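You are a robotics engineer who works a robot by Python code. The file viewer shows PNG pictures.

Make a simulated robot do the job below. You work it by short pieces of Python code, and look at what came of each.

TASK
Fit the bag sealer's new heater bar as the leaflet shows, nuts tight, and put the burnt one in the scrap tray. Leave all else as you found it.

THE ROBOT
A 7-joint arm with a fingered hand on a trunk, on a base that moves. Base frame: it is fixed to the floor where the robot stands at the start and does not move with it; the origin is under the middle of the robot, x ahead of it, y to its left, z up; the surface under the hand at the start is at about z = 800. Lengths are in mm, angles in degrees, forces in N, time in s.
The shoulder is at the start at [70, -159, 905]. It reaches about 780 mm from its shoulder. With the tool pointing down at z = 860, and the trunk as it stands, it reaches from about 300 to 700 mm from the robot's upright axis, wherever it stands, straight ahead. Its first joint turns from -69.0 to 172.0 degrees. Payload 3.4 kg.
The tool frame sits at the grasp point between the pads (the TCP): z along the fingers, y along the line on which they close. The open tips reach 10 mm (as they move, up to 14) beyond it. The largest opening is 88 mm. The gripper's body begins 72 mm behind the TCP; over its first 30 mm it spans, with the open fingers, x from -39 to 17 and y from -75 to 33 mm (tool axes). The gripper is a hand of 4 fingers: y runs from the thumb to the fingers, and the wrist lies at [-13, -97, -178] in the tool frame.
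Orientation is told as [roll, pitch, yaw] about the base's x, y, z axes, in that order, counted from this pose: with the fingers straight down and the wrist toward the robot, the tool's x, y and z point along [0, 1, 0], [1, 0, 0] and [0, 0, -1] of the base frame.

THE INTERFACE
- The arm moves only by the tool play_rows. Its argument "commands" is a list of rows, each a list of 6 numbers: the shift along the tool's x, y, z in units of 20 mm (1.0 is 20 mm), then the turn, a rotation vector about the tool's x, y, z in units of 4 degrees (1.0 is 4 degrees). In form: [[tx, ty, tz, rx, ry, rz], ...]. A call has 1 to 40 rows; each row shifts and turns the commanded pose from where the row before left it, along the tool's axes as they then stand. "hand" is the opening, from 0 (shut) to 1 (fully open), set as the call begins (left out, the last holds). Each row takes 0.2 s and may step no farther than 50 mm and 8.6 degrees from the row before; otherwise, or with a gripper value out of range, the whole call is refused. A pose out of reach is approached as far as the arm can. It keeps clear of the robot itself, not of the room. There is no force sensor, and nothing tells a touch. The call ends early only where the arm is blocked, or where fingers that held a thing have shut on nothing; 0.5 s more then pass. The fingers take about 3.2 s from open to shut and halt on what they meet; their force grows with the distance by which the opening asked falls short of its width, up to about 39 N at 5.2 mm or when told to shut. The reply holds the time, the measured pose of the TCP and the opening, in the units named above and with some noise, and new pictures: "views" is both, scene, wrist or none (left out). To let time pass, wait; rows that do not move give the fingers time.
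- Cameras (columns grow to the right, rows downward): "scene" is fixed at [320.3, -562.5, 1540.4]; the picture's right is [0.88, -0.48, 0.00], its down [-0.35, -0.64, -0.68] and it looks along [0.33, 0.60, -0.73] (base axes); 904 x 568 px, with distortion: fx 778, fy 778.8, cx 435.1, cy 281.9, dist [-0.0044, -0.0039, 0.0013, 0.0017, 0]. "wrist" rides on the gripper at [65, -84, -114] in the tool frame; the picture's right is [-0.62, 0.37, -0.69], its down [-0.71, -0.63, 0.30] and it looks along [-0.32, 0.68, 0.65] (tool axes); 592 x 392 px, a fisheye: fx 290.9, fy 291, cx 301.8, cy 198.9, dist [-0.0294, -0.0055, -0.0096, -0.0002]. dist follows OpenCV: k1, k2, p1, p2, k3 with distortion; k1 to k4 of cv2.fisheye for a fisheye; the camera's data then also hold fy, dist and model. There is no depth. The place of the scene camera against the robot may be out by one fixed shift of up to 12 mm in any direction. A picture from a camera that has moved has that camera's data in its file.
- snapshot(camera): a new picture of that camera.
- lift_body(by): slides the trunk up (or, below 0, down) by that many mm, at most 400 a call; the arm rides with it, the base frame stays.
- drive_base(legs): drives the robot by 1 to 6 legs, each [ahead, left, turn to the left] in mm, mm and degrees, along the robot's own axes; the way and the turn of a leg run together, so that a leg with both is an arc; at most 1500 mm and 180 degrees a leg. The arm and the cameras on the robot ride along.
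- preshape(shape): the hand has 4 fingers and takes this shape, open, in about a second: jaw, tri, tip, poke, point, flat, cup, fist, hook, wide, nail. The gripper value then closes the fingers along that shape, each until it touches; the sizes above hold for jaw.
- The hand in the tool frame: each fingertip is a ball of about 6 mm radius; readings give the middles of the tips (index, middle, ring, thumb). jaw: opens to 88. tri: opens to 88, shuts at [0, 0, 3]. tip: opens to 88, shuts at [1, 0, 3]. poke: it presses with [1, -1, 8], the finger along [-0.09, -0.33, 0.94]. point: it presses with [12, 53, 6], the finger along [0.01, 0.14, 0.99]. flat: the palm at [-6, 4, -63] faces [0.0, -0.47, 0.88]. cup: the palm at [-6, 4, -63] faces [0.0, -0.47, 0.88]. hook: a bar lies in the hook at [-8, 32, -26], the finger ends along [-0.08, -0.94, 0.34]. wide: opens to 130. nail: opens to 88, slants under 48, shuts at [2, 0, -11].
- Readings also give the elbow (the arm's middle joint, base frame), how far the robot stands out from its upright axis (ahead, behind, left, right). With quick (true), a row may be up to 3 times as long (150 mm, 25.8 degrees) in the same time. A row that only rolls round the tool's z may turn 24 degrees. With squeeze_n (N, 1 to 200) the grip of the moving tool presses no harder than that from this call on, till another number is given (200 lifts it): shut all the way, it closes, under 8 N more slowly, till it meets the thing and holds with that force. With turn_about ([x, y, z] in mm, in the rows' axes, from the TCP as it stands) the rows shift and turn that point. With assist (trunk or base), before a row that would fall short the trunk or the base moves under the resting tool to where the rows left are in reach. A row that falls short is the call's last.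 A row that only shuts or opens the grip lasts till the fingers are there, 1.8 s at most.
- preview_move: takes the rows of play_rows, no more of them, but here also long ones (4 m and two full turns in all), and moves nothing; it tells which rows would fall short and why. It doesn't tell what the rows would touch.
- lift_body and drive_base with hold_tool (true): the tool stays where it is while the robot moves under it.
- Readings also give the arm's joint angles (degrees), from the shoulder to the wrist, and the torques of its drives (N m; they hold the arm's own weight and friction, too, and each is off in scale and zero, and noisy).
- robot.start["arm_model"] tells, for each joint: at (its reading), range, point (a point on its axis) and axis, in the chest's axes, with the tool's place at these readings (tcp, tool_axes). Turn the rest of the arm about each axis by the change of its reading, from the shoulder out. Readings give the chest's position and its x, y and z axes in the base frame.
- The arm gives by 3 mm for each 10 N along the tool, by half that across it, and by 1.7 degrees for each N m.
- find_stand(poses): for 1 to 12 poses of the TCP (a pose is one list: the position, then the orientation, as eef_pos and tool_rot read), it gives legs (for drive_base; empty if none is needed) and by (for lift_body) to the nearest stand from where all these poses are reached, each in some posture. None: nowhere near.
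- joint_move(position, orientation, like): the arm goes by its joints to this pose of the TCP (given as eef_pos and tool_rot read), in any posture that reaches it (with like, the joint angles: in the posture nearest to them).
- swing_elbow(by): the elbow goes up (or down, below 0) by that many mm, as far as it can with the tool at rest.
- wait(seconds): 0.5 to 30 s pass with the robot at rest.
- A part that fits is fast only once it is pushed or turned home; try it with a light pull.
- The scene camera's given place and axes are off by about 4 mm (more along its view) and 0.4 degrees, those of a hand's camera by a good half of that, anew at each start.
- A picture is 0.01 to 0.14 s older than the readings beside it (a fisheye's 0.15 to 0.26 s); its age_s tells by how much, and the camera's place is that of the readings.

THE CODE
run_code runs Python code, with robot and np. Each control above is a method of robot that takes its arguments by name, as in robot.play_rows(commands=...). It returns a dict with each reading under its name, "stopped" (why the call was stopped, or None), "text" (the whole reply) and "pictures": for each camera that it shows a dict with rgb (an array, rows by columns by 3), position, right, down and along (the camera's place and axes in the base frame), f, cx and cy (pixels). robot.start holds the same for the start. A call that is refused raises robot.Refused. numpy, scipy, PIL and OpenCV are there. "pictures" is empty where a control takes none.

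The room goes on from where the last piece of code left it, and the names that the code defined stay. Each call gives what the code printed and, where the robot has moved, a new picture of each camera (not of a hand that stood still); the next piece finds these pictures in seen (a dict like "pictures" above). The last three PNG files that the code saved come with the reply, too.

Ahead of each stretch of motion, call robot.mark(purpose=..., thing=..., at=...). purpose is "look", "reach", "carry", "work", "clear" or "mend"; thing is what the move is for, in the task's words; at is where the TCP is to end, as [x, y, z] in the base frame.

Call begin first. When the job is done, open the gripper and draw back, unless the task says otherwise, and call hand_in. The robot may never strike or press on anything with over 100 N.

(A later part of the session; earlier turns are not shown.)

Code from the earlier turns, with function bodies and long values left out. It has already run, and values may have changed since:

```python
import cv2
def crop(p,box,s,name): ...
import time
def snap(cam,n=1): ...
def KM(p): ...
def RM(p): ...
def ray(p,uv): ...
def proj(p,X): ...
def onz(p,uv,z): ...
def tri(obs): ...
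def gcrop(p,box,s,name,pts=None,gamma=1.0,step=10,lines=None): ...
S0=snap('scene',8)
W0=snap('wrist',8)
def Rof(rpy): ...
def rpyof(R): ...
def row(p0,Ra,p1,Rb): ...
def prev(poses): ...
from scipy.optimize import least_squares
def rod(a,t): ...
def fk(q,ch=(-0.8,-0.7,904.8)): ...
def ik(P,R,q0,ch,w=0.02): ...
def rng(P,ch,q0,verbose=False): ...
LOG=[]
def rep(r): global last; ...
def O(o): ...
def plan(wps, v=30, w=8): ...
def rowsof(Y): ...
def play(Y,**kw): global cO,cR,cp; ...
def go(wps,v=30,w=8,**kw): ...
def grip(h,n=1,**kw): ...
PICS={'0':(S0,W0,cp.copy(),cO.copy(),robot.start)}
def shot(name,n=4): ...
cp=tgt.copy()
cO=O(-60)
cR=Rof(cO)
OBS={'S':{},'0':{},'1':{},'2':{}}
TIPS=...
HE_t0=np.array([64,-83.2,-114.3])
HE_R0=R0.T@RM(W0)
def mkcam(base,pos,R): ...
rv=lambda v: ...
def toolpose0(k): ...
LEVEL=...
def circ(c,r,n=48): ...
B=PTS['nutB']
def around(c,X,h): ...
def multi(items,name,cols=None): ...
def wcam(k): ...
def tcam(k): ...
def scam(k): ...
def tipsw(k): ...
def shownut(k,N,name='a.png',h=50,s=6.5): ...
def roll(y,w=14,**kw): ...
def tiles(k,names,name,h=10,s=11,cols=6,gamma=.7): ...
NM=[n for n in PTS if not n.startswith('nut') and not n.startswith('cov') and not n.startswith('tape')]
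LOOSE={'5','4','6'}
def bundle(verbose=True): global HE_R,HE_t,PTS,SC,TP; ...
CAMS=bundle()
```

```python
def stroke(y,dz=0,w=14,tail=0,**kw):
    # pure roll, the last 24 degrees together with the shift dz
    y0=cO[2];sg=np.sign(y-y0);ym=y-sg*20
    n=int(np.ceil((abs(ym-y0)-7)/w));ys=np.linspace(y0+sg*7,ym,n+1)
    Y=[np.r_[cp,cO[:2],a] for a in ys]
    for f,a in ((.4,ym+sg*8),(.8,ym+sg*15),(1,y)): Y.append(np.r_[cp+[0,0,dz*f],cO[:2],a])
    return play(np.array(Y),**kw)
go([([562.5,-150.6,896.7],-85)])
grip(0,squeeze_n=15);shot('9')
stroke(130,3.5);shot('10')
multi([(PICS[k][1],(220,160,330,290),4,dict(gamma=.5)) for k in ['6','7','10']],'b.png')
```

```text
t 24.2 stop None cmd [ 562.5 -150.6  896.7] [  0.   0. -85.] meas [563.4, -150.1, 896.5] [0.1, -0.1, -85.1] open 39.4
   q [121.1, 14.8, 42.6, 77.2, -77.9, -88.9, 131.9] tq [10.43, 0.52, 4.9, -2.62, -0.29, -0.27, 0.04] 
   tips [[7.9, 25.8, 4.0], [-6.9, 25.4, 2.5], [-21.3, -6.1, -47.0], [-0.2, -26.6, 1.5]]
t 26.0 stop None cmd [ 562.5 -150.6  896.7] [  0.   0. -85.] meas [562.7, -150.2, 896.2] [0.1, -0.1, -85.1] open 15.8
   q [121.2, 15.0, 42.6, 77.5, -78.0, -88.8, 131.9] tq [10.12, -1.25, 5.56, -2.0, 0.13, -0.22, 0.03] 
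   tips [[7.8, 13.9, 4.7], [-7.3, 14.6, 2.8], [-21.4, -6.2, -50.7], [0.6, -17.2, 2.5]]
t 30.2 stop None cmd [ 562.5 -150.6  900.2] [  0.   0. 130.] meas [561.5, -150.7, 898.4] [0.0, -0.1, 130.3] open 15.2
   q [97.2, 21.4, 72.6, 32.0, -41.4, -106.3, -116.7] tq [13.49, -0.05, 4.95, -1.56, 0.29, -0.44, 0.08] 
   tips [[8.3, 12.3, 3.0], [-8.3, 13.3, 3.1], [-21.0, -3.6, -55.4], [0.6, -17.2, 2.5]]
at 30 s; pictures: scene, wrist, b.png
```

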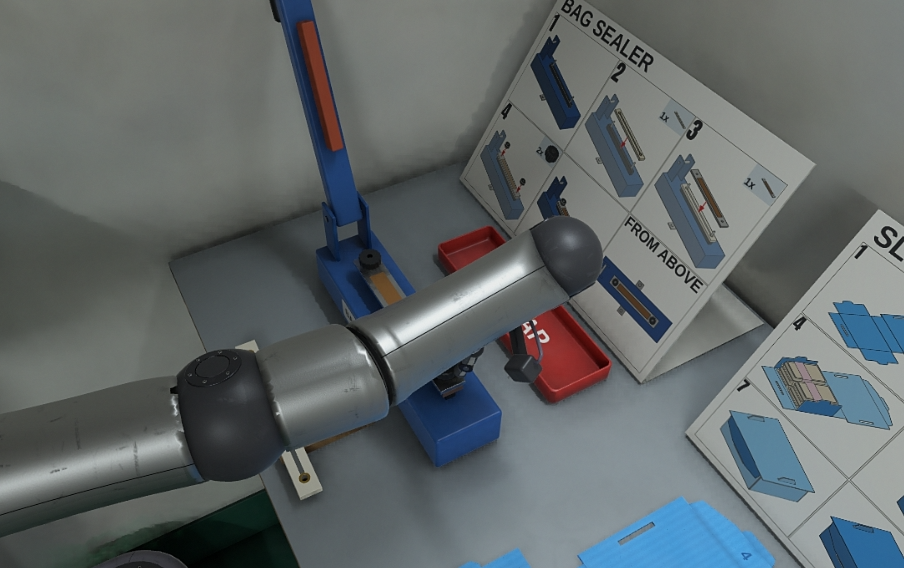

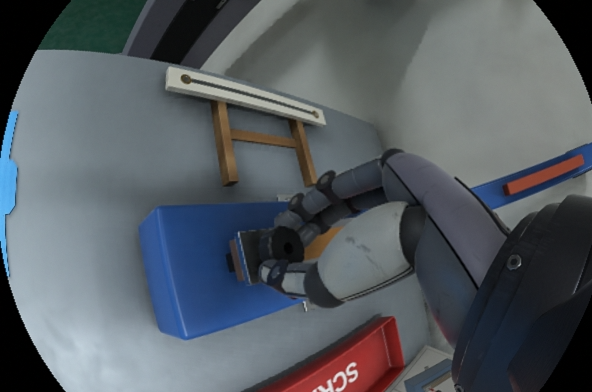

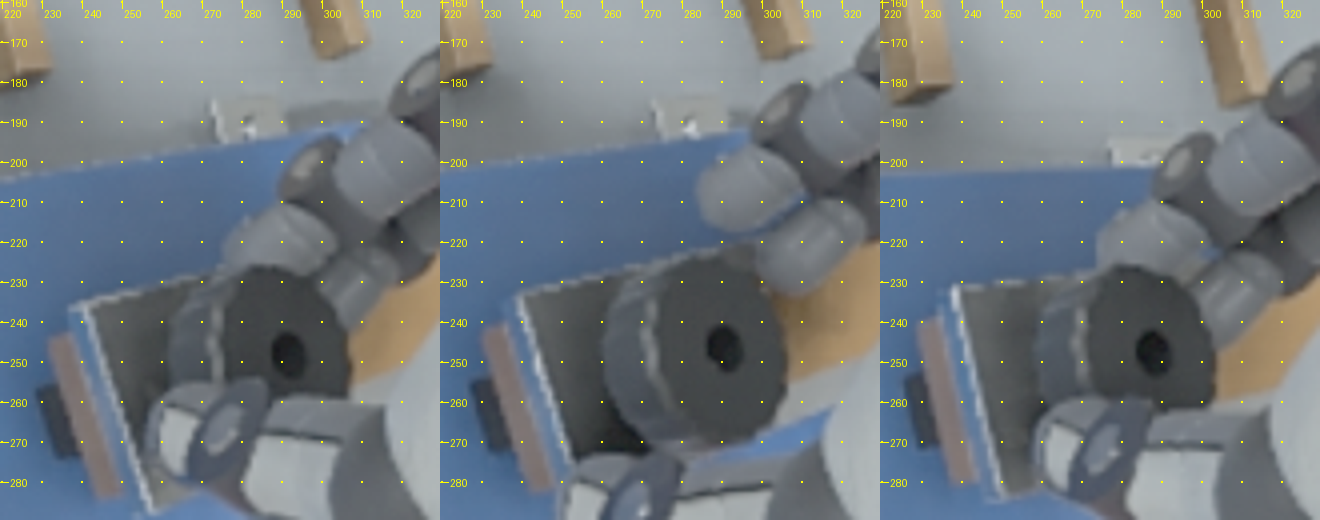

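```python
from scipy.ndimage import map_coordinates, gaussian_filter
def rays(p,uv):
    a=np.array(uv,float).reshape(-1,1,2)
    n=(cv2.fisheye.undistortPoints if p['model']=='fisheye' else cv2.undistortPoints)(a,KM(p),np.array(p['dist'],float)).reshape(-1,2)
    d=np.c_[n,np.ones(len(n))]@RM(p).T;return d/np.linalg.norm(d,axis=1)[:,None]
def samp(img,uv):
    uv=np.array(uv).reshape(-1,2)
    return np.stack([map_coordinates(img[...,c].astype(np.float32),[uv[:,1],uv[:,0]],order=1,mode='nearest') for c in range(3)],-1)
HM=np.zeros((392,592),np.uint8)
cv2.fillPoly(HM,[np.array([(268,215),(295,172),(335,150),(395,143),(450,165),(510,215),(560,185),(592,185),(592,392),(445,392),(425,315),(405,295),(325,326),(280,322),(240,308),(240,275),(255,255)])],1)
yy,xx=np.mgrid[:392,:592];HM[np.hypot(xx-301.8,yy-198.9)>297]=1;HM[:2]=1;HM[-2:]=1
HD=cv2.distanceTransform(1-HM,cv2.DIST_L2,3)
def vis(uv,m=6):
    u,v=int(round(uv[0])),int(round(uv[1]));return 0<=u<592 and 0<=v<392 and HD[v,u]>m
Lp=np.array([PTS['l%d'%i] for i in range(1,9)]);LN=np.linalg.svd(Lp-Lp.mean(0))[2][2];LN*=np.sign(LN[2]);LC=Lp.mean(0)
def normal(n): return LN if n[0]=='l' or n.startswith('_l') else np.array([0,0,1.])
def match(cref,uvref,X,nrm,c,h=6,sr=7):
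    # where the reference's point lies in camera c
    o,d=ray(cref,uvref);Xr=o+d*((X-o)@nrm)/(d@nrm)
    u0=proj(c,Xr);g=np.stack(np.meshgrid(np.arange(-h,h+.1,.5),np.arange(-h,h+.1,.5)),-1);n=g.shape[0]
    D=rays(c,u0+g.reshape(-1,2));Xs=c['position']+D*(((Xr-c['position'])@nrm)/(D@nrm))[:,None]
    T=samp(cref['rgb'],proj(cref,Xs)).reshape(n,n,3)
    G=np.stack(np.meshgrid(np.arange(-h-sr,h+sr+.1,.5),np.arange(-h-sr,h+sr+.1,.5)),-1);m=G.shape[0]
    I=samp(c['rgb'],u0+G.reshape(-1,2)).reshape(m,m,3)
    Rr=cv2.matchTemplate(I,T,cv2.TM_CCOEFF_NORMED);j,i=np.unravel_index(Rr.argmax(),Rr.shape)
    if not(0<i<Rr.shape[1]-1 and 0<j<Rr.shape[0]-1): return None,0
    gx=np.array([Rr[j,i+1]-Rr[j,i-1],Rr[j+1,i]-Rr[j-1,i]])/2
    xy=(Rr[j+1,i+1]+Rr[j-1,i-1]-Rr[j+1,i-1]-Rr[j-1,i+1])/4
    H=np.array([[Rr[j,i+1]+Rr[j,i-1]-2*Rr[j,i],xy],[xy,Rr[j+1,i]+Rr[j-1,i]-2*Rr[j,i]]]);ev=np.linalg.eigvalsh(-H)
    if ev[0]<0.1*ev[1] or ev[0]<=0: return None,0
    return u0+(np.array([i,j])-np.linalg.solve(H,gx))*.5-sr,Rr.max()
GONE=set()
def locate(k,thr=.88,verbose=True):
    p0,Ra=toolpose0(k);p,R=p0,Ra
    for it in range(2):
        c=mkcam(PICS[k][1],p+R@HE_t,R@HE_R);ob={}
        for n,X in PTS.items():
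            if n.startswith(('nut','label')) or n.startswith(tuple(GONE)) or not vis(proj(c,X)) or (X-c['position'])@c['along']<0: continue
            un=lambda v:v/np.linalg.norm(v)
            refs=sorted([(np.linalg.norm(CAMS[r]['position']-c['position'])/np.linalg.norm(X-c['position']),r) for r in OBS if r!='S' and r!=k and r in CAMS and n in OBS[r] and vis(OBS[r][n],4)])
            best=(None,0)
            for _,r in refs[:2]:
                m=match(CAMS[r],OBS[r][n],X,normal(n),c,sr=7 if it==0 else 3)
                if m[1]>best[1]: best=m
            if best[1]>thr: ob[n]=best[0]
        if len(ob)<3: print(k,'too few',len(ob));return ob
        Xs=np.array([PTS[n] for n in ob]);U=np.array(list(ob.values()))
        def f(x):
            R=rv(x[3:])@Ra;c=mkcam(PICS[k][1],p0+x[:3]+R@HE_t,R@HE_R)
            return np.r_[(proj(c,Xs)-U).ravel()/.3,x[:3]/1.2,x[3:]/.4]
        s=least_squares(f,np.zeros(6),loss='soft_l1');s=least_squares(f,s.x,loss='cauchy',f_scale=2);p,R=p0+s.x[:3],rv(s.x[3:])@Ra
    e=np.linalg.norm(s.fun[:-6].reshape(-1,2),axis=1)*.3;TP[k]=(p,R)
    if verbose: print(k,'n',len(ob),'med',np.median(e).round(2),'pose',p,rpyof(R),'sd',np.sqrt(np.diag(np.linalg.inv(s.jac.T@s.jac)))[:3],'cmd',PICS[k][2])
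    return {n:u for (n,u),x in zip(ob.items(),e) if x<1.2}
# more landmarks: corners on the tray floor, the card, the far tab and the leaflet
VIEWS=['0','1','2','3','4','5','6','7','8','9','10']
for k in VIEWS:
    ob=locate(k)
    if k not in OBS: OBS[k]=ob
LOOSE|={'9','10'}
cnt=0
def addlm(k,views):
    global cnt
    c=wcam(k);g=cv2.cvtColor(c['rgb'],cv2.COLOR_RGB2GRAY)
    for uv in cv2.goodFeaturesToTrack(g,300,.01,9,mask=(HD>8).astype(np.uint8),blockSize=5).reshape(-1,2):
        o,d=ray(c,uv);X=onz(c,uv,801);XL=o+d*((LC-o)@LN)/(d@LN);tag=None
        if d[2]<0 and 690<X[0]<745 and -130<X[1]<30: tag='_t'
        elif d[2]<0 and 380<X[0]<760 and -520<X[1]<-270: tag='_c'
        elif d[2]<0 and 606<X[0]<632 and -62<X[1]<-28 and o[0]>560: tag='_b'
        elif (XL-o)@d>0 and -195<XL[1]<190 and 835<XL[2]<1000: tag='_l';X=XL
        if not tag or any(np.linalg.norm(X-Y)<(28 if tag=='_l' else 9) for Y in PTS.values()): continue
        ob={}
        for j in views:
            cj=wcam(j)
            if j==k or not vis(proj(cj,X)) or (X-cj['position'])@cj['along']<0 or j=='0': continue
            m=match(c,uv,X,normal(tag),cj,sr=4)
            if m[1]>.9: ob[j]=m[0]
        m=match(c,uv,X,normal(tag),SC,sr=4)
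        if m[1]>.88: ob['S']=m[0]
        if len(ob)>=2:
            n=tag+str(cnt);cnt+=1;PTS[n]=X;OBS[k][n]=uv
            for j in ob: OBS[j][n]=ob[j]
for k in ['3','2','5','8','1']: addlm(k,VIEWS)
print(cnt,{k:len(v) for k,v in OBS.items()})
```

```text
0 n 3 med 0.36 pose [ 438.95  128.4  1040.32] [ 0.01 -0.   -0.02] sd [0.98 1.02 1.16] cmd [ 439.1  128.2 1040.7]
1 n 12 med 0.31 pose [ 478.16 -131.73 1039.3 ] [ 0.16  0.15 -0.13] sd [0.39 0.88 0.47] cmd [ 480. -130. 1040.]
2 n 8 med 0.18 pose [ 559.3  -140.31  974.12] [ -0.09   0.1  -60.01] sd [0.91 0.62 0.71] cmd [ 558. -141.  975.]
3 n 5 med 0.17 pose [ 562.25 -149.08  895.33] [  0.3    0.27 -60.15] sd [0.6  0.41 0.61] cmd [ 562.6 -149.8  894.5]
4 n 6 med 0.15 pose [ 563.33 -149.12  894.03] [  0.17   0.01 -60.11] sd [0.18 0.27 0.33] cmd [ 562.6 -149.8  894.5]
5 n 4 med 0.11 pose [ 560.28 -148.35  894.47] [ 0.06  0.1  14.09] sd [0.53 0.79 0.94] cmd [ 562.6 -149.8  894.5]
6 n 9 med 0.33 pose [ 561.12 -152.2   894.44] [  0.01  -0.17 123.88] sd [0.5  0.38 0.59] cmd [ 562.6 -149.8  894.5]
7 n 5 med 0.39 pose [ 561.5  -150.02  892.9 ] [  0.17  -0.1  124.74] sd [0.98 0.63 1.02] cmd [ 562.6 -149.8  894.5]
8 n 6 med 0.4 pose [ 564.02 -148.37  893.08] [ -0.28   0.08 -85.02] sd [0.57 0.5  0.36] cmd [ 562.6 -149.8  894.5]
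9 n 6 med 0.19 pose [ 563.59 -150.13  895.37] [  0.17  -0.02 -85.1 ] sd [0.59 0.51 0.35] cmd [ 562.5 -150.6  896.7]
10 n 9 med 0.18 pose [ 562.61 -151.65  897.75] [  0.07  -0.07 129.9 ] sd [0.18 0.32 0.5 ] cmd [ 562.5 -150.6  900.2]
54 {'S': 67, '0': 10, '1': 70, '2': 50, '3': 38, '7': 23, '8': 30, '5': 52, '4': 34, '6': 19, '9': 26, '10': 16}
at 30 s; pictures: none, as the robot has not moved
```

```python
t=time.time();CAMS=bundle();print(time.time()-t)
def hole(c,uv,r=8):
    g=c['rgb'].astype(float).mean(2);u,v=uv
    for it in range(4):
        Y,X=np.mgrid[int(v)-14:int(v)+15,int(u)-14:int(u)+15];a=g[Y,X];d=np.hypot(X-u,Y-v)
        bg=np.median(a[(d>r-1)&(d<r+2)]);lo=np.percentile(a[d<r],8)
        w=np.clip((bg-a)/(bg-lo),0,1);w=np.clip((w-.25)/.5,0,1)*(d<r)
        u,v=(w*X).sum()/w.sum(),(w*Y).sum()/w.sum()
    return np.array([u,v])
def nutz(k,N,uv=(290,246)):
    c=wcam(k);uv=hole(c,uv);o,d=ray(c,uv);s=((N[:2]-o[:2])@d[:2])/(d[:2]@d[:2]);X=o+d*s
    p,R=TP[k];print(k,'uv',uv,'nut',X,'in tool',R.T@(X-p));return X
B=PTS['nutB'];A=PTS['nutA']
for k in VIEWS[3:]: nutz(k,B)
```

```text
rms 0.4603154561880026
[[-2.4  -8.39 -4.43 -0.12 -0.23 -0.39]
 [-0.33 -3.49  0.74 -0.01 -0.06 -0.01]]
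sd [1.89 1.33 1.75 0.09 0.11 0.17 0.48 0.52 0.71 0.09 0.09 0.16]
0 [-0.22 -0.14  0.04 -0.08  0.02 -0.03] true [ 438.73  128.26 1040.54] [-0.08  0.02 -0.03] cmd [ 439.1  128.2 1040.7]
1 [-0.16  0.01  0.18 -0.02  0.   -0.19] true [ 477.33 -131.15 1039.57] [ 0.01  0.05 -0.12] cmd [ 480. -130. 1040.]
2 [ 0.61 -0.73 -0.35 -0.14 -0.08  0.32] true [ 558.7  -140.42  974.72] [  0.05   0.13 -59.97] cmd [ 558. -141.  975.]
3 [ 0.35  0.51  0.75 -0.08 -0.05  0.01] true [ 562.57 -149.01  895.76] [  0.1    0.09 -60.12] cmd [ 562.6 -149.8  894.5]
7 [-0.02  0.05  0.56 -0.18  0.02 -0.08] true [ 562.34 -150.5   893.11] [  0.18  -0.04 124.78] cmd [ 562.6 -149.8  894.5]
8 [-0.63  0.29  0.06  0.01  0.14  0.26] true [ 563.87 -148.64  892.86] [ -0.22   0.01 -84.91] cmd [ 562.6 -149.8  894.5]
5 [-0.54 -0.85 -0.55 -0.01  0.05 -1.08] true [ 560.46 -148.5   893.86] [-0.01 -0.02 14.1 ] cmd [ 562.6 -149.8  894.5]
4 [-0.43  0.19 -0.73  0.02 -0.16 -0.06] true [ 563.46 -149.21  894.41] [  0.16   0.09 -60.16] cmd [ 562.6 -149.8  894.5]
6 [ 0.53  0.38 -0.55 -0.22  0.07 -0.91] true [ 561.15 -152.14  894.12] [  0.09  -0.16 123.99] cmd [ 562.6 -149.8  894.5]
9 [-0.24  0.2  -1.08  0.02 -0.11 -0.01] true [ 563.49 -150.12  895.45] [  0.2   -0.16 -85.07] cmd [ 562.5 -150.6  896.7]
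10 [ 1.02  0.17 -1.11 -0.15  0.1  -0.19] true [ 562.47 -151.49  897.15] [  0.17  -0.1  129.99] cmd [ 562.5 -150.6  900.2]
barc1 [387.87  39.57 818.97] [0.7  0.67 0.84]
barc2 [411.89  39.12 819.15] [0.68 0.63 0.84]
barc3 [ 383.08 -176.12  818.99] [0.55 0.59 0.83]
barc4 [ 406.77 -176.71  818.91] [0.51 0.54 0.83]
cov3 [ 548.25 -168.57  879.14] [0.4  0.43 0.79]
cov4 [ 577.67 -168.45  879.15] [0.39 0.44 0.78]
eyeA [399.67  21.64 819.02] [0.65 0.59 0.83]
eyeB [ 395.42 -158.24  819.12] [0.52 0.56 0.83]
nutA [562.98  29.43 894.61] [0.67 0.44 0.81]
nutB [ 562.75 -150.63  894.82] [0.38 0.4  0.78]
nutB1 [ 562.88 -150.79  895.73] [0.38 0.4  0.77]
rack1 [ 492.37 -111.32  811.3 ] [0.42 0.4  0.81]
rack2 [ 492.34 -120.54  811.07] [0.41 0.4  0.81]
rack3 [492.69  -1.57 811.35] [0.59 0.54 0.85]
rack4 [492.56 -10.49 811.16] [0.57 0.52 0.85]
tab1 [501.62 -34.94 800.52] [0.53 0.48 0.9 ]
tab2 [501.49 -57.42 800.52] [0.49 0.44 0.87]
tape [554.32  12.94 879.43] [0.59 0.5  0.8 ]
tape2 [571.85  13.12 879.14] [0.6  0.55 0.81]
tape3 [ 554.15 -134.83  879.25] [0.38 0.41 0.79]
tape4 [ 571.89 -135.15  879.  ] [0.37 0.42 0.8 ]
5.452721357345581
3 uv [289.57 244.98] nut [ 562.8  -150.64  895.76] in tool [-0.61  1.52  0.  ]
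4 uv [291.76 246.25] nut [ 562.72 -150.63  895.86] in tool [-1.35  0.86 -1.46]
5 uv [294.07 247.62] nut [ 562.54 -151.12  895.26] in tool [-3.05  1.39 -1.4 ]
6 uv [291.69 248.57] nut [ 562.98 -150.65  894.94] in tool [-2.35  0.22 -0.83]
7 uv [290.69 246.51] nut [ 562.88 -150.64  895.39] in tool [-0.36 -0.43 -2.28]
8 uv [294.19 243.92] nut [ 562.92 -150.74  895.78] in tool [-1.14  2.01 -2.92]
9 uv [289.46 245.95] nut [ 562.99 -150.78  895.96] in tool [-0.54  0.61 -0.51]
10 uv [287.92 247.92] nut [ 563.29 -150.6   896.05] in tool [-1.2   0.15  1.09]
at 30 s; pictures: none, as the robot has not moved
```

```python
def back(y,p,w=20,hand=None):
    # roll back with open fingers; the shift to p goes with the last slow rows
    y0=cO[2];sg=np.sign(y-y0);ym=y-sg*13;p=np.array(p,float)
    n=int(np.ceil((abs(ym-y0)-9)/w));ys=np.linspace(y0+sg*9,ym,n+1)
    Y=[np.r_[cp,cO[:2],a] for a in ys]
    for f,a in ((.6,ym+sg*8.4),(1,y)): Y.append(np.r_[cp+(p-cp)*f,cO[:2],a])
    return play(np.array(Y))
back0=prev([(cp,y) for y in range(130,-121,-10)])['text'];print(back0)
assert back0.startswith('every')
grip(0.45)
back(-115,[562.5,-150.8,897.3]);shot('11');locate('11');nutz('11',B)
grip(0,squeeze_n=15)
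stroke(130,3.5);shot('12');locate('12');nutz('12',B)
multi([(PICS[k][1],(220,160,330,290),4,dict(gamma=.5)) for k in ['10','11','12']],'b.png')
```

```text
every row is in reach
fingertips at the last pose, as now bent (base frame): [[563.0, -166.0, 896.0], [549.0, -159.0, 897.0], [546.0, -137.0, 955.0], [571.0, -136.0, 898.0]]
t 31.5 stop None cmd [ 562.5 -150.6  900.2] [  0.   0. 130.] meas [561.8, -150.3, 898.9] [-0.1, 0.0, 130.3] open 39.7
   q [97.3, 21.3, 72.6, 31.8, -41.4, -106.4, -116.7] tq [11.14, -0.27, 4.45, -1.14, 0.22, -0.18, 0.08] 
   tips [[7.1, 25.5, 2.5], [-7.8, 25.8, 2.6], [-20.7, -6.4, -47.7], [0.4, -27.7, 3.1]]
t 35.0 stop None cmd [ 562.5 -150.8  897.3] [   0.    0. -115.] meas [562.0, -149.6, 896.7] [0.1, 0.1, -114.9] open 40.0
   q [119.2, 0.1, 23.7, 56.4, -47.2, -94.6, 140.6] tq [10.36, -0.09, 1.89, -3.69, -0.25, -0.35, 0.02] 
   tips [[7.1, 25.5, 2.5], [-7.8, 25.8, 2.6], [-20.7, -6.4, -47.7], [0.4, -27.7, 3.1]]
11 n 10 med 0.11 pose [ 563.88 -150.54  896.29] [   0.16    0.1  -114.59] sd [0.3  0.42 0.97] cmd [ 562.5 -150.8  897.3]
11 uv [289.27 245.26] nut [ 563.13 -151.31  896.59] in tool [-0.36  1.01 -0.3 ]
t 37.6 stop None cmd [ 562.5 -150.8  897.3] [   0.    0. -115.] meas [562.0, -149.4, 896.5] [0.2, 0.1, -114.8] open 17.8
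   q [119.3, 0.2, 23.7, 56.7, -47.3, -94.4, 140.5] tq [11.15, 1.9, 0.79, -3.05, -0.41, -0.45, 0.07] 
   tips [[8.2, 14.9, 4.1], [-7.2, 15.0, 2.7], [-21.8, -4.5, -53.8], [-1.0, -15.9, 1.7]]
t 42.2 stop None cmd [ 562.5 -150.8  900.8] [  0.   0. 130.] meas [563.5, -151.2, 898.9] [-0.1, 0.0, 130.0] open 17.2
   q [98.6, 20.7, 67.3, 31.2, -36.7, -105.7, -117.9] tq [13.1, -0.55, 5.85, -1.93, 0.61, -0.66, 0.1] 
   tips [[8.2, 14.9, 4.1], [-7.2, 15.0, 2.7], [-21.0, -3.5, -54.9], [0.3, -15.3, 2.4]]
12 n 16 med 0.08 pose [ 563.48 -152.55  898.24] [  0.07   0.04 129.67] sd [0.17 0.15 0.19] cmd [ 562.5 -150.8  900.8]
12 uv [288.17 245.7 ] nut [ 563.12 -150.61  896.64] in tool [-0.97  1.73  1.6 ]
at 42 s; pictures: scene, wrist, b.png
```

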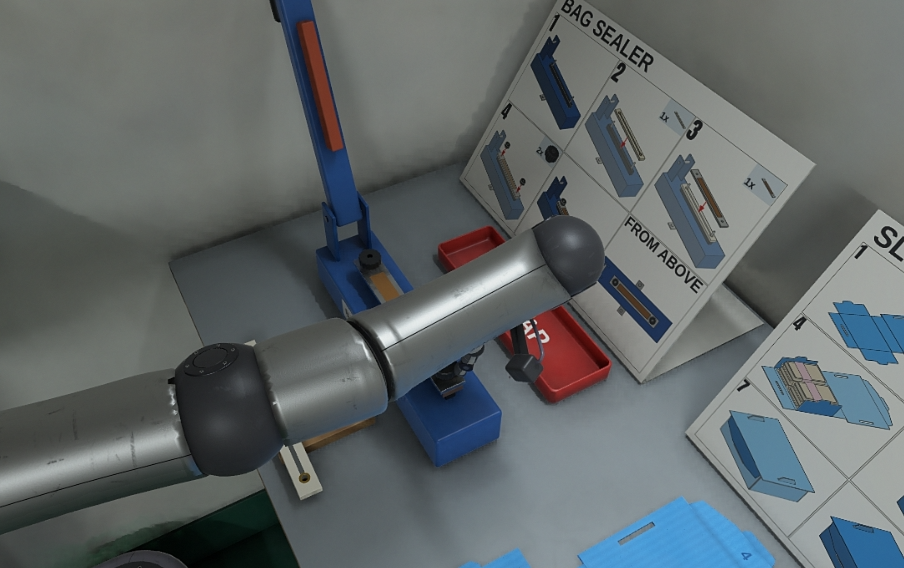

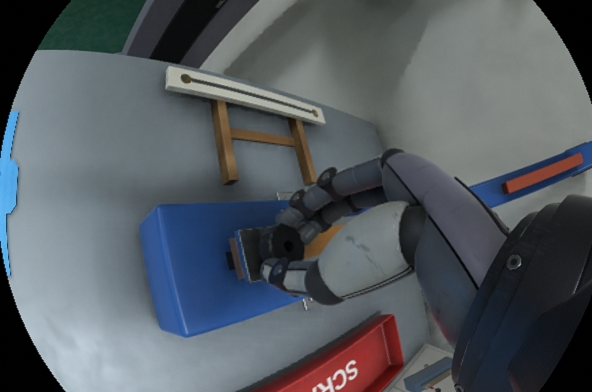

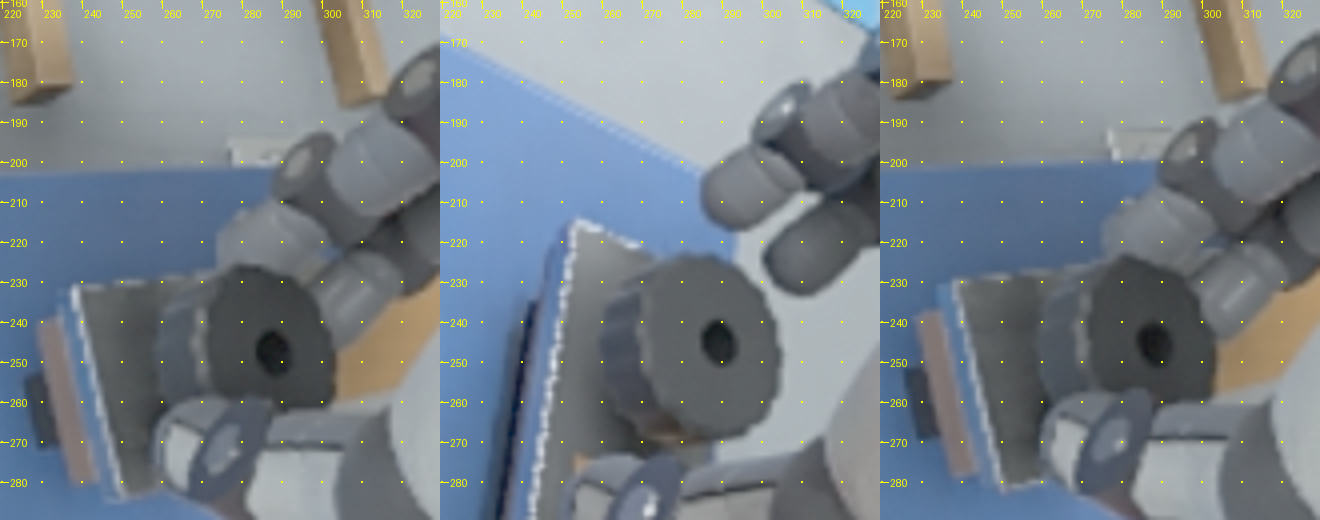

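```python
turned=645;idx=12
def nxt():
    global idx
    idx+=1;k=str(idx);shot(k,2);locate(k);return k
def rep(r):
    global last
    last=r; LOG.append((cp.copy(),rpyof(cR),r['eef_pos'],r['tool_rot'],r['joint angles'],r['joint torques']))
    print('t',r['clock'],r['stopped'] or '','cmd',cp.round(1),cO.round(1),'meas',r['eef_pos'],r['tool_rot'],'open',r['opening'],'q',np.round(r['joint angles']).astype(int).tolist(),'tq',r['joint torques'])
    return r
for i in range(3):
    zt=894.9+turned/360
    grip(0.45)
    back(-110,[562.5,-150.6,zt+1.0])
    grip(0,squeeze_n=15)
    r=stroke(130,3.5);turned+=240
    k=nxt();X=nutz(k,B);print('turned',turned,'expected',894.9+turned/360)
    if r['stopped'] or X[2]>894.9+turned/360+1.0 or r['opening']<12: break
multi([(PICS[k][1],(220,160,330,290),4,dict(gamma=.5)) for k in ['12',k]],'b.png')
```

```text
t 43.5  cmd [ 562.5 -150.8  900.8] [  0.   0. 130.] meas [562.6, -150.5, 900.0] [-0.1, -0.1, 130.0] open 38.4 q [99, 20, 67, 31, -37, -106, -118] tq [11.23, -0.45, 4.13, -1.52, 0.3, -0.16, 0.05]
t 46.8  cmd [ 562.5 -150.6  897.7] [   0.    0. -110.] meas [562.0, -150.7, 897.0] [0.0, 0.1, -109.9] open 38.8 q [123, -4, 15, 60, -40, -88, 134] tq [10.25, 0.56, 0.71, -3.68, -0.22, -0.32, 0.1]
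t 48.6  cmd [ 562.5 -150.6  897.7] [   0.    0. -110.] meas [562.1, -150.9, 896.9] [-0.1, 0.1, -109.9] open 16.0 q [123, -4, 15, 60, -40, -88, 134] tq [10.67, 0.95, 0.89, -3.23, -0.25, -0.28, 0.03]
t 53.1  cmd [ 562.5 -150.6  901.2] [  0.   0. 130.] meas [562.3, -150.1, 899.1] [0.1, -0.1, 130.2] open 15.6 q [99, 21, 66, 32, -36, -106, -118] tq [13.46, -0.36, 5.41, -2.73, 0.38, -0.59, 0.1]
13 n 16 med 0.11 pose [ 562.39 -152.54  898.62] [  0.12  -0.05 128.95] sd [0.19 0.16 0.19] cmd [ 562.5  -150.6   901.19]
13 uv [288.84 246.88] nut [ 562.77 -150.63  897.34] in tool [-1.5   1.24  1.27]
turned 885 expected 897.3583333333333
t 54.5  cmd [ 562.5 -150.6  901.2] [  0.   0. 130.] meas [562.9, -151.1, 900.5] [0.1, 0.0, 130.1] open 39.3 q [99, 20, 66, 31, -36, -106, -118] tq [11.32, -0.55, 4.19, -1.42, 0.23, -0.2, 0.03]
t 57.9  cmd [ 562.5 -150.6  898.4] [   0.    0. -110.] meas [562.3, -150.6, 898.4] [-0.1, 0.1, -110.0] open 39.4 q [124, -8, 8, 60, -33, -86, 131] tq [10.21, 1.85, -0.2, -3.55, -0.26, -0.18, 0.07]
t 59.7  cmd [ 562.5 -150.6  898.4] [   0.    0. -110.] meas [562.4, -150.5, 898.9] [-0.1, 0.1, -109.9] open 16.6 q [124, -8, 8, 60, -33, -86, 131] tq [10.33, 1.29, -0.27, -3.51, -0.3, -0.26, 0.07]
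t 64.5  cmd [ 562.5 -150.6  901.9] [  0.   0. 130.] meas [561.5, -150.1, 900.1] [0.0, 0.0, 129.9] open 17.1 q [99, 20, 66, 31, -36, -106, -118] tq [13.54, 0.16, 4.97, -2.11, 0.32, -0.36, 0.09]
14 n 16 med 0.12 pose [ 562.68 -151.91  899.2 ] [  0.25  -0.28 129.75] sd [0.17 0.15 0.19] cmd [ 562.5  -150.6   901.86]
14 uv [287.95 246.49] nut [ 562.73 -150.64  897.99] in tool [-0.86  0.94  1.21]
turned 1125 expected 898.025
t 65.8  cmd [ 562.5 -150.6  901.9] [  0.   0. 130.] meas [563.1, -151.4, 903.1] [0.0, 0.0, 129.8] open 39.1 q [99, 20, 66, 31, -36, -106, -118] tq [11.01, -1.38, 4.1, -1.61, 0.23, -0.21, 0.04]
t 69.1  cmd [ 562.5 -150.6  899. ] [   0.    0. -110.] meas [563.0, -149.5, 899.1] [0.1, 0.1, -110.0] open 39.7 q [124, -11, 4, 60, -28, -84, 129] tq [10.12, 2.25, -1.04, -3.8, -0.25, -0.3, 0.09]
t 70.9  cmd [ 562.5 -150.6  899. ] [   0.    0. -110.] meas [561.3, -150.7, 899.0] [0.0, 0.0, -110.0] open 18.4 q [124, -11, 4, 60, -28, -85, 129] tq [10.59, 1.44, -0.54, -3.88, -0.29, -0.11, 0.07]
t 75.4  cmd [ 562.5 -150.6  902.5] [  0.   0. 130.] meas [562.1, -149.6, 899.8] [-0.1, -0.2, 129.9] open 18.2 q [99, 21, 66, 32, -35, -105, -118] tq [12.81, 0.58, 4.54, -2.6, 0.14, -0.97, 0.13]
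15 n 17 med 0.11 pose [ 562.85 -151.76  899.77] [  0.14  -0.15 128.94] sd [0.18 0.15 0.19] cmd [ 562.5  -150.6   902.52]
15 uv [287.97 246.71] nut [ 563.05 -150.62  898.67] in tool [-0.87  0.76  1.1 ]
turned 1365 expected 898.6916666666666
at 75 s; pictures: scene, wrist, b.png
```

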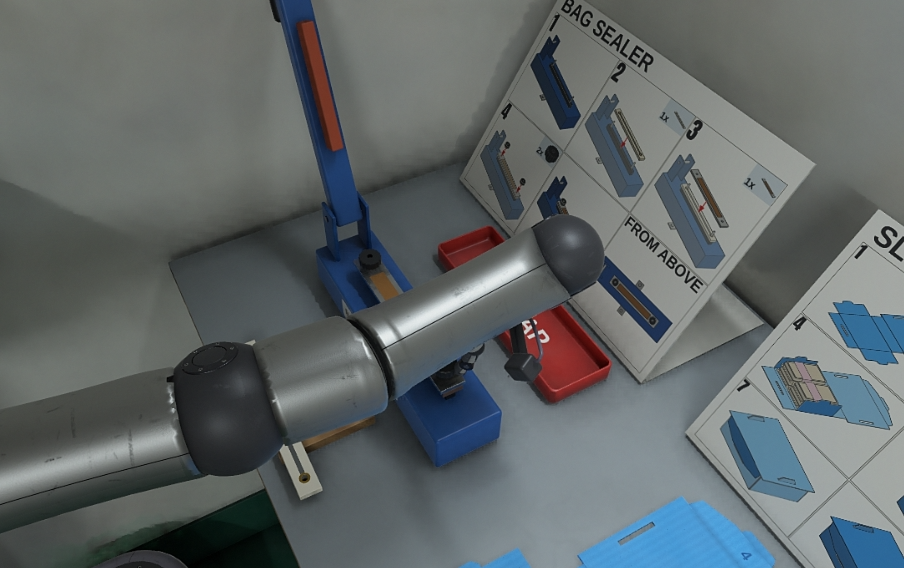

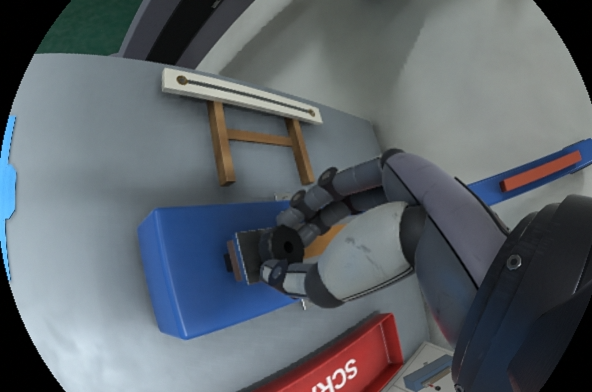

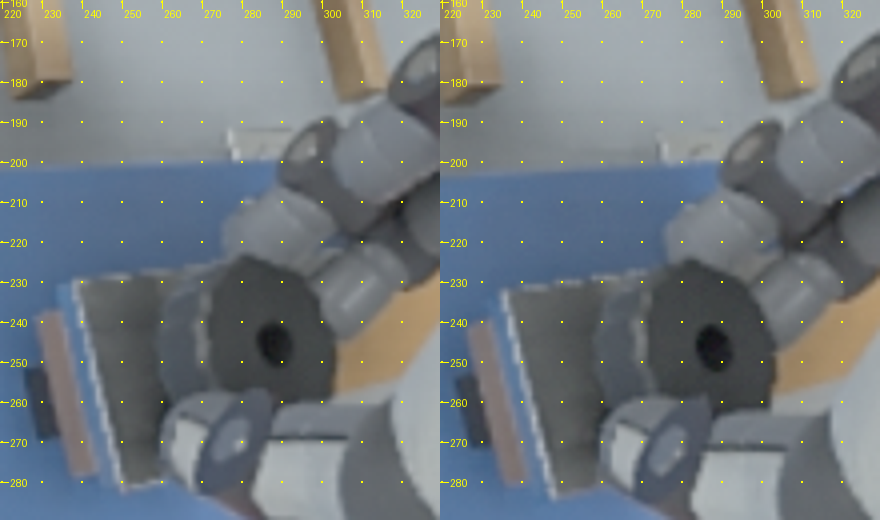

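```python
def unscrewB(n,y0=-105):
    global turned
    for i in range(n):
        zt=894.9+turned/360
        grip(0.45)
        r=back(y0,[562.5,-150.6,zt+1.0])
        if r['stopped']: break
        grip(0,squeeze_n=15)
        r=stroke(130,3.5);turned+=130-y0
        k=nxt();X=nutz(k,B);print('turned',turned,'expected',894.9+turned/360)
        if r['stopped'] or abs(X[2]-894.9-turned/360)>0.5 or r['opening']<12: break
    multi([(PICS[k][1],(220,160,330,290),4,dict(gamma=.5)) for k in ['12',str(idx)]],'b.png')
unscrewB(3)
```

```text
t 76.7  cmd [ 562.5 -150.6  902.5] [  0.   0. 130.] meas [561.6, -152.2, 903.1] [0.0, -0.3, 130.0] open 38.9 q [99, 20, 66, 31, -35, -106, -118] tq [11.37, -0.44, 4.13, -1.45, 0.29, -0.14, 0.07]
t 79.8  cmd [ 562.5 -150.6  899.7] [   0.    0. -105.] meas [561.9, -149.5, 898.6] [-0.1, 0.0, -105.2] open 39.5 q [126, -14, 0, 64, -26, -80, 124] tq [9.93, 2.4, -1.43, -3.88, -0.3, -0.25, 0.08]
t 81.6  cmd [ 562.5 -150.6  899.7] [   0.    0. -105.] meas [561.5, -149.9, 898.4] [-0.1, 0.0, -105.0] open 19.2 q [126, -14, 0, 64, -26, -80, 124] tq [10.47, 1.5, -1.24, -3.86, -0.34, -0.13, 0.04]
t 86.0  cmd [ 562.5 -150.6  903.2] [  0.   0. 130.] meas [560.7, -152.1, 902.4] [0.0, -0.3, 130.0] open 18.3 q [99, 20, 66, 30, -35, -106, -118] tq [11.0, -0.55, 3.82, -2.23, -0.02, -0.29, 0.03]
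16 n 16 med 0.11 pose [ 562.48 -152.35  902.55] [  0.23  -0.09 129.59] sd [0.19 0.16 0.19] cmd [ 562.5  -150.6   903.19]
16 uv [289.5  246.51] nut [ 562.75 -150.63  902.05] in tool [-1.31  1.15  0.5 ]
turned 1600 expected 899.3444444444444
at 86 s; pictures: scene, wrist, b.png
```

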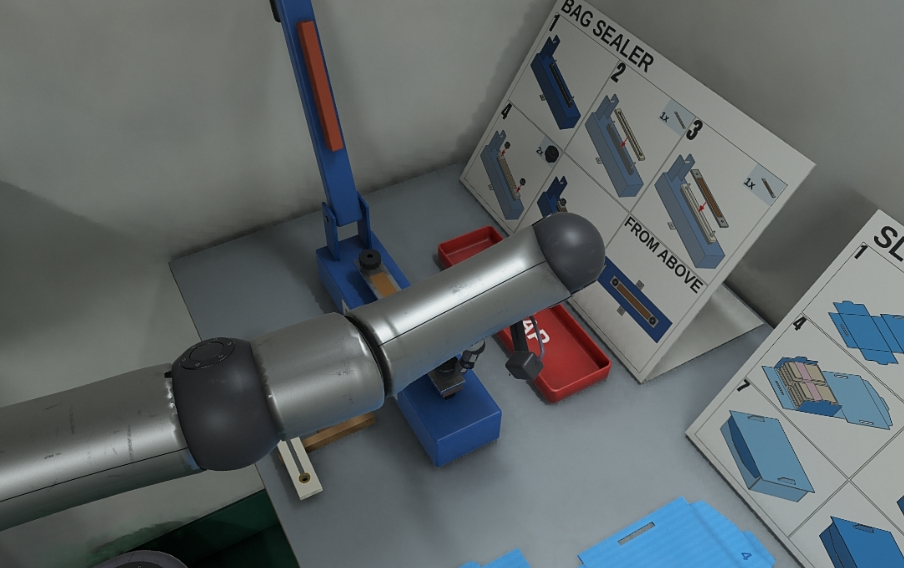

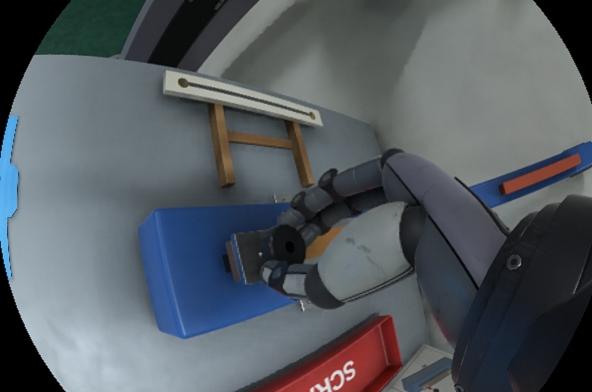

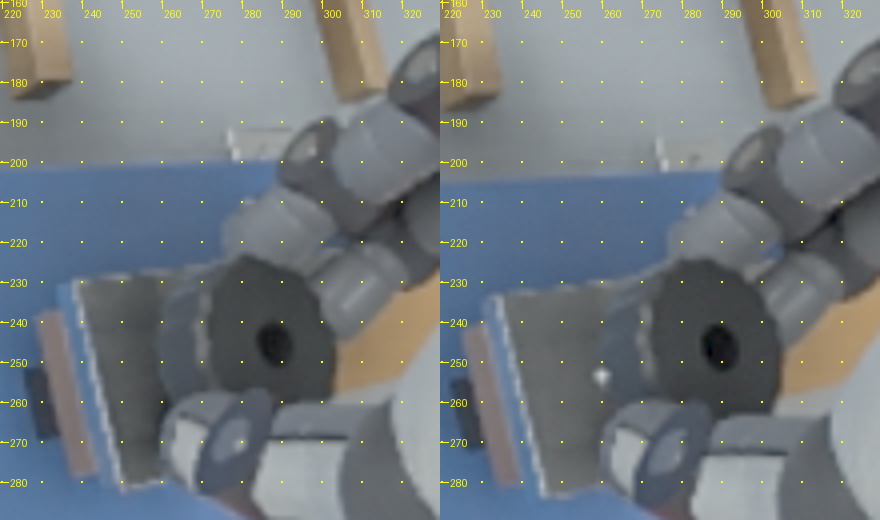

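```python
for tag in ['_t','_c','_b']: print(tag,np.round([PTS[n] for n in PTS if n.startswith(tag)],1).tolist())
print([onz(SC,uv,799) for uv in [(685,498),(578,553),(520,549),(462,563),(550,404),(609,376),(438,260)]])
robot.mark(purpose='carry',thing='front thumb nut',at=[475,-215,815.5])
go([([562.5,-150.6,925],130)],v=8);k=nxt();nutz(k,B)
go([([520,-200,915],105),([475,-215,860],80),([475,-215,825],80)],v=28);k=nxt()
c=tcam(k);print(hole(c,(290,246)))
gcrop(scam(k),(410,340,490,410),12,'a.png',gamma=.6)
gcrop(PICS[str(idx-1)][1],(200,200,320,310),8,'b.png',gamma=.6)
```

```text
_t [[713.7, -106.5, 802.1], [723.8, -112.3, 802.2], [728.9, -87.5, 802.2], [716.9, -21.8, 802.0], [712.7, -34.4, 801.9], [726.6, -70.1, 802.2], [724.3, -33.7, 802.0], [718.7, -85.1, 802.1], [711.6, -5.1, 802.1], [723.9, -10.8, 802.0], [708.5, -72.5, 802.0], [725.0, -46.7, 802.0], [708.6, -51.9, 802.0], [708.9, -25.5, 801.9], [708.5, -95.6, 802.3], [721.3, -57.6, 802.1], [728.9, -101.0, 802.3]]
_c [[672.1, -429.5, 799.3], [728.7, -352.7, 799.3], [761.0, -412.1, 799.2], [744.8, -433.5, 799.6], [745.9, -368.6, 799.4], [387.7, -345.7, 795.9], [733.3, -367.7, 798.9], [661.0, -435.2, 799.2], [570.5, -431.4, 799.5], [584.3, -432.9, 799.5], [645.8, -499.4, 800.4], [554.9, -513.5, 798.8]]
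_b [[608.3, -36.8, 823.6], [604.9, -53.5, 841.0], [623.5, -56.2, 801.1], [618.4, -44.0, 801.2], [623.8, -35.8, 800.5]]
[array([ 733.51, -356.31,  799.  ]), array([ 601.82, -351.29,  799.  ]), array([ 554.15, -320.69,  799.  ]), array([ 496.99, -305.59,  799.  ]), array([ 677.2 , -193.84,  799.  ]), array([ 760.02, -194.42,  799.  ]), array([676.76,  67.78, 799.  ])]
t 87.2  cmd [ 562.5 -150.6  925. ] [  0.   0. 130.] meas [563.1, -149.6, 924.6] [-0.1, -0.2, 130.0] open 18.2 q [101, 19, 66, 28, -34, -109, -118] tq [11.31, -1.25, 3.96, -1.98, 0.33, -0.27, -0.01]
17 n 15 med 0.17 pose [ 563.   -152.58  922.62] [  0.16  -0.16 130.05] sd [0.5  0.32 0.38] cmd [ 562.5 -150.6  925. ]
17 uv [289.22 246.45] nut [ 563.17 -150.61  921.65] in tool [-1.4   1.4   0.97]
t 90.2  cmd [ 475. -215.  825.] [ 0.  0. 80.] meas [476.5, -214.9, 824.2] [0.0, 0.2, 79.7] open 17.1 q [108, 66, 57, 94, -48, -56, -70] tq [7.53, -3.73, 8.35, -0.52, 0.21, 0.06, 0.07]
18 n 4 med 0.28 pose [ 474.83 -211.82  825.42] [ 0.13  0.81 79.69] sd [0.28 1.05 1.2 ] cmd [ 475. -215.  825.]
[288.29 245.87]
at 90 s; pictures: scene, wrist, a.png, b.png
```

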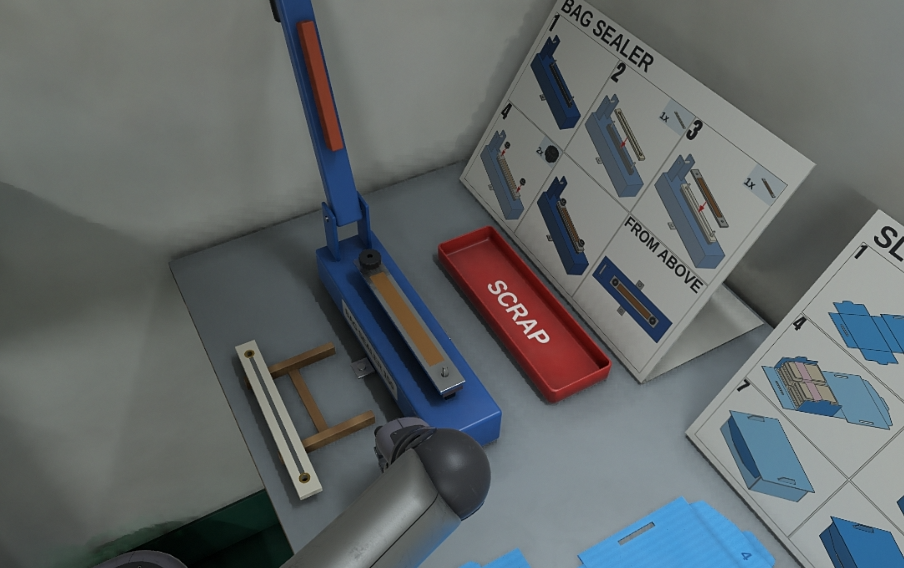

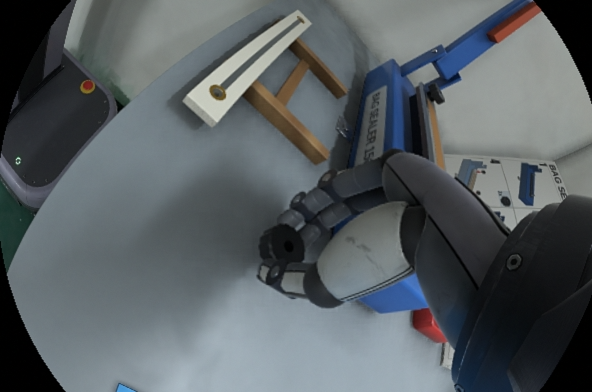

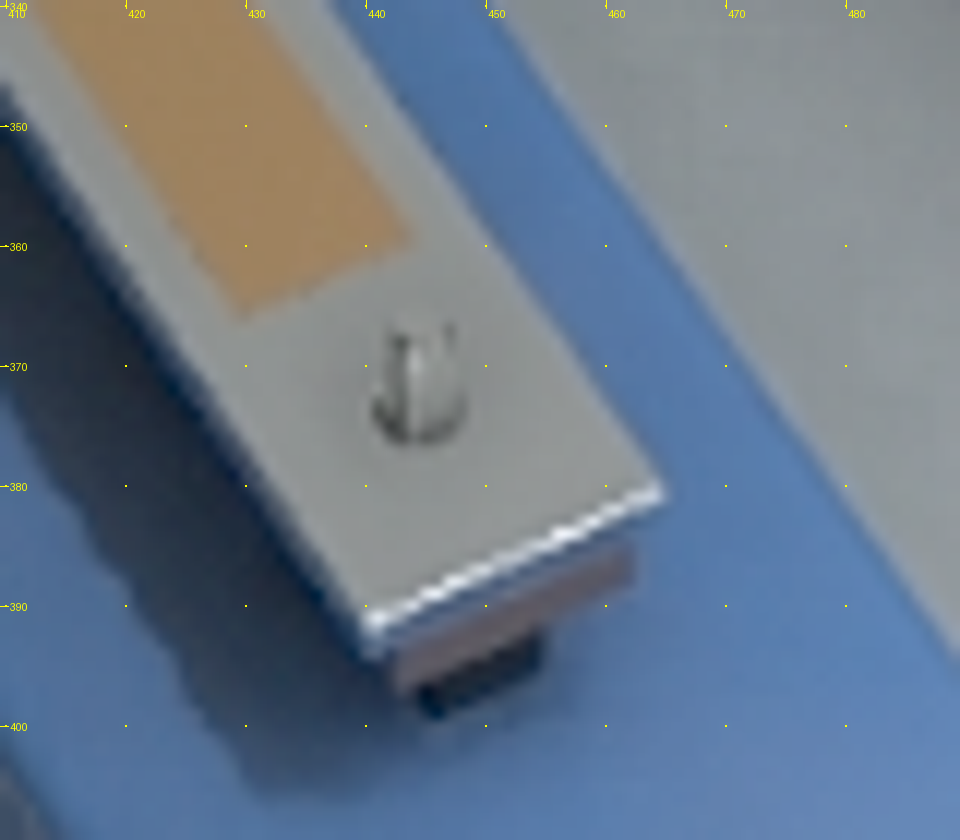

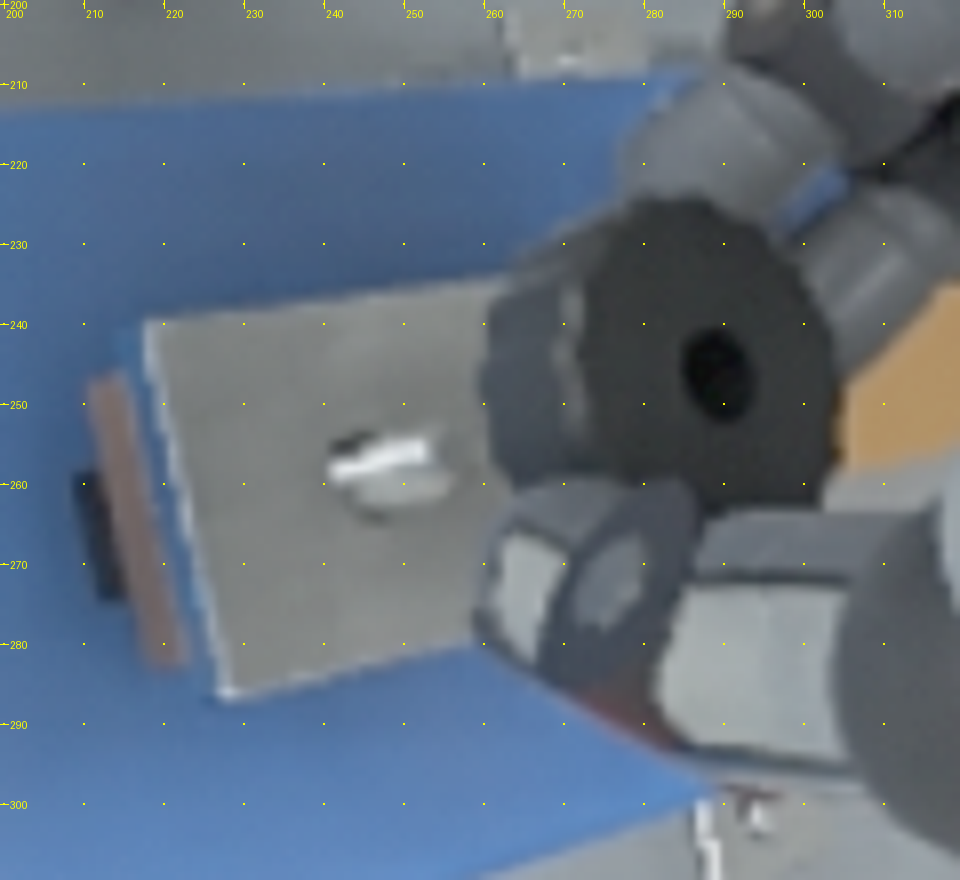

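```python
go([([475,-215,815.6],80)],v=5)
robot.mark(purpose='clear',thing='front thumb nut',at=[475,-215,860])
grip(0.45);k=nxt();kB=k;print(hole(tcam(k),(290,246)))
gcrop(SC,(300,120,400,280),8,'a.png',gamma=.6)
gcrop(CAMS['1'],(55,0,165,135),9,'b.png',gamma=.6)
gcrop(PICS[k][1],(360,0,540,140),7,'c.png',gamma=.6)
```

```text
t 91.0  cmd [ 475.  -215.   815.6] [ 0.  0. 80.] meas [475.9, -213.8, 816.6] [0.1, 0.2, 79.7] open 17.9 q [108, 66, 57, 94, -47, -55, -71] tq [7.01, -2.52, 7.87, -0.9, 0.29, 0.11, 0.0]
t 92.5  cmd [ 475.  -215.   815.6] [ 0.  0. 80.] meas [475.9, -213.9, 816.8] [0.0, 0.2, 79.7] open 39.6 q [108, 66, 57, 94, -47, -55, -71] tq [7.21, -3.0, 8.29, -0.69, 0.25, 0.06, 0.04]
19 n 3 med 0.44 pose [ 473.91 -212.26  817.18] [ 0.11  0.9  79.62] sd [0.26 1.21 1.29] cmd [ 475.  -215.   815.6]
[286.21 247.96]
at 93 s; pictures: scene, wrist, a.png, b.png, c.png
```

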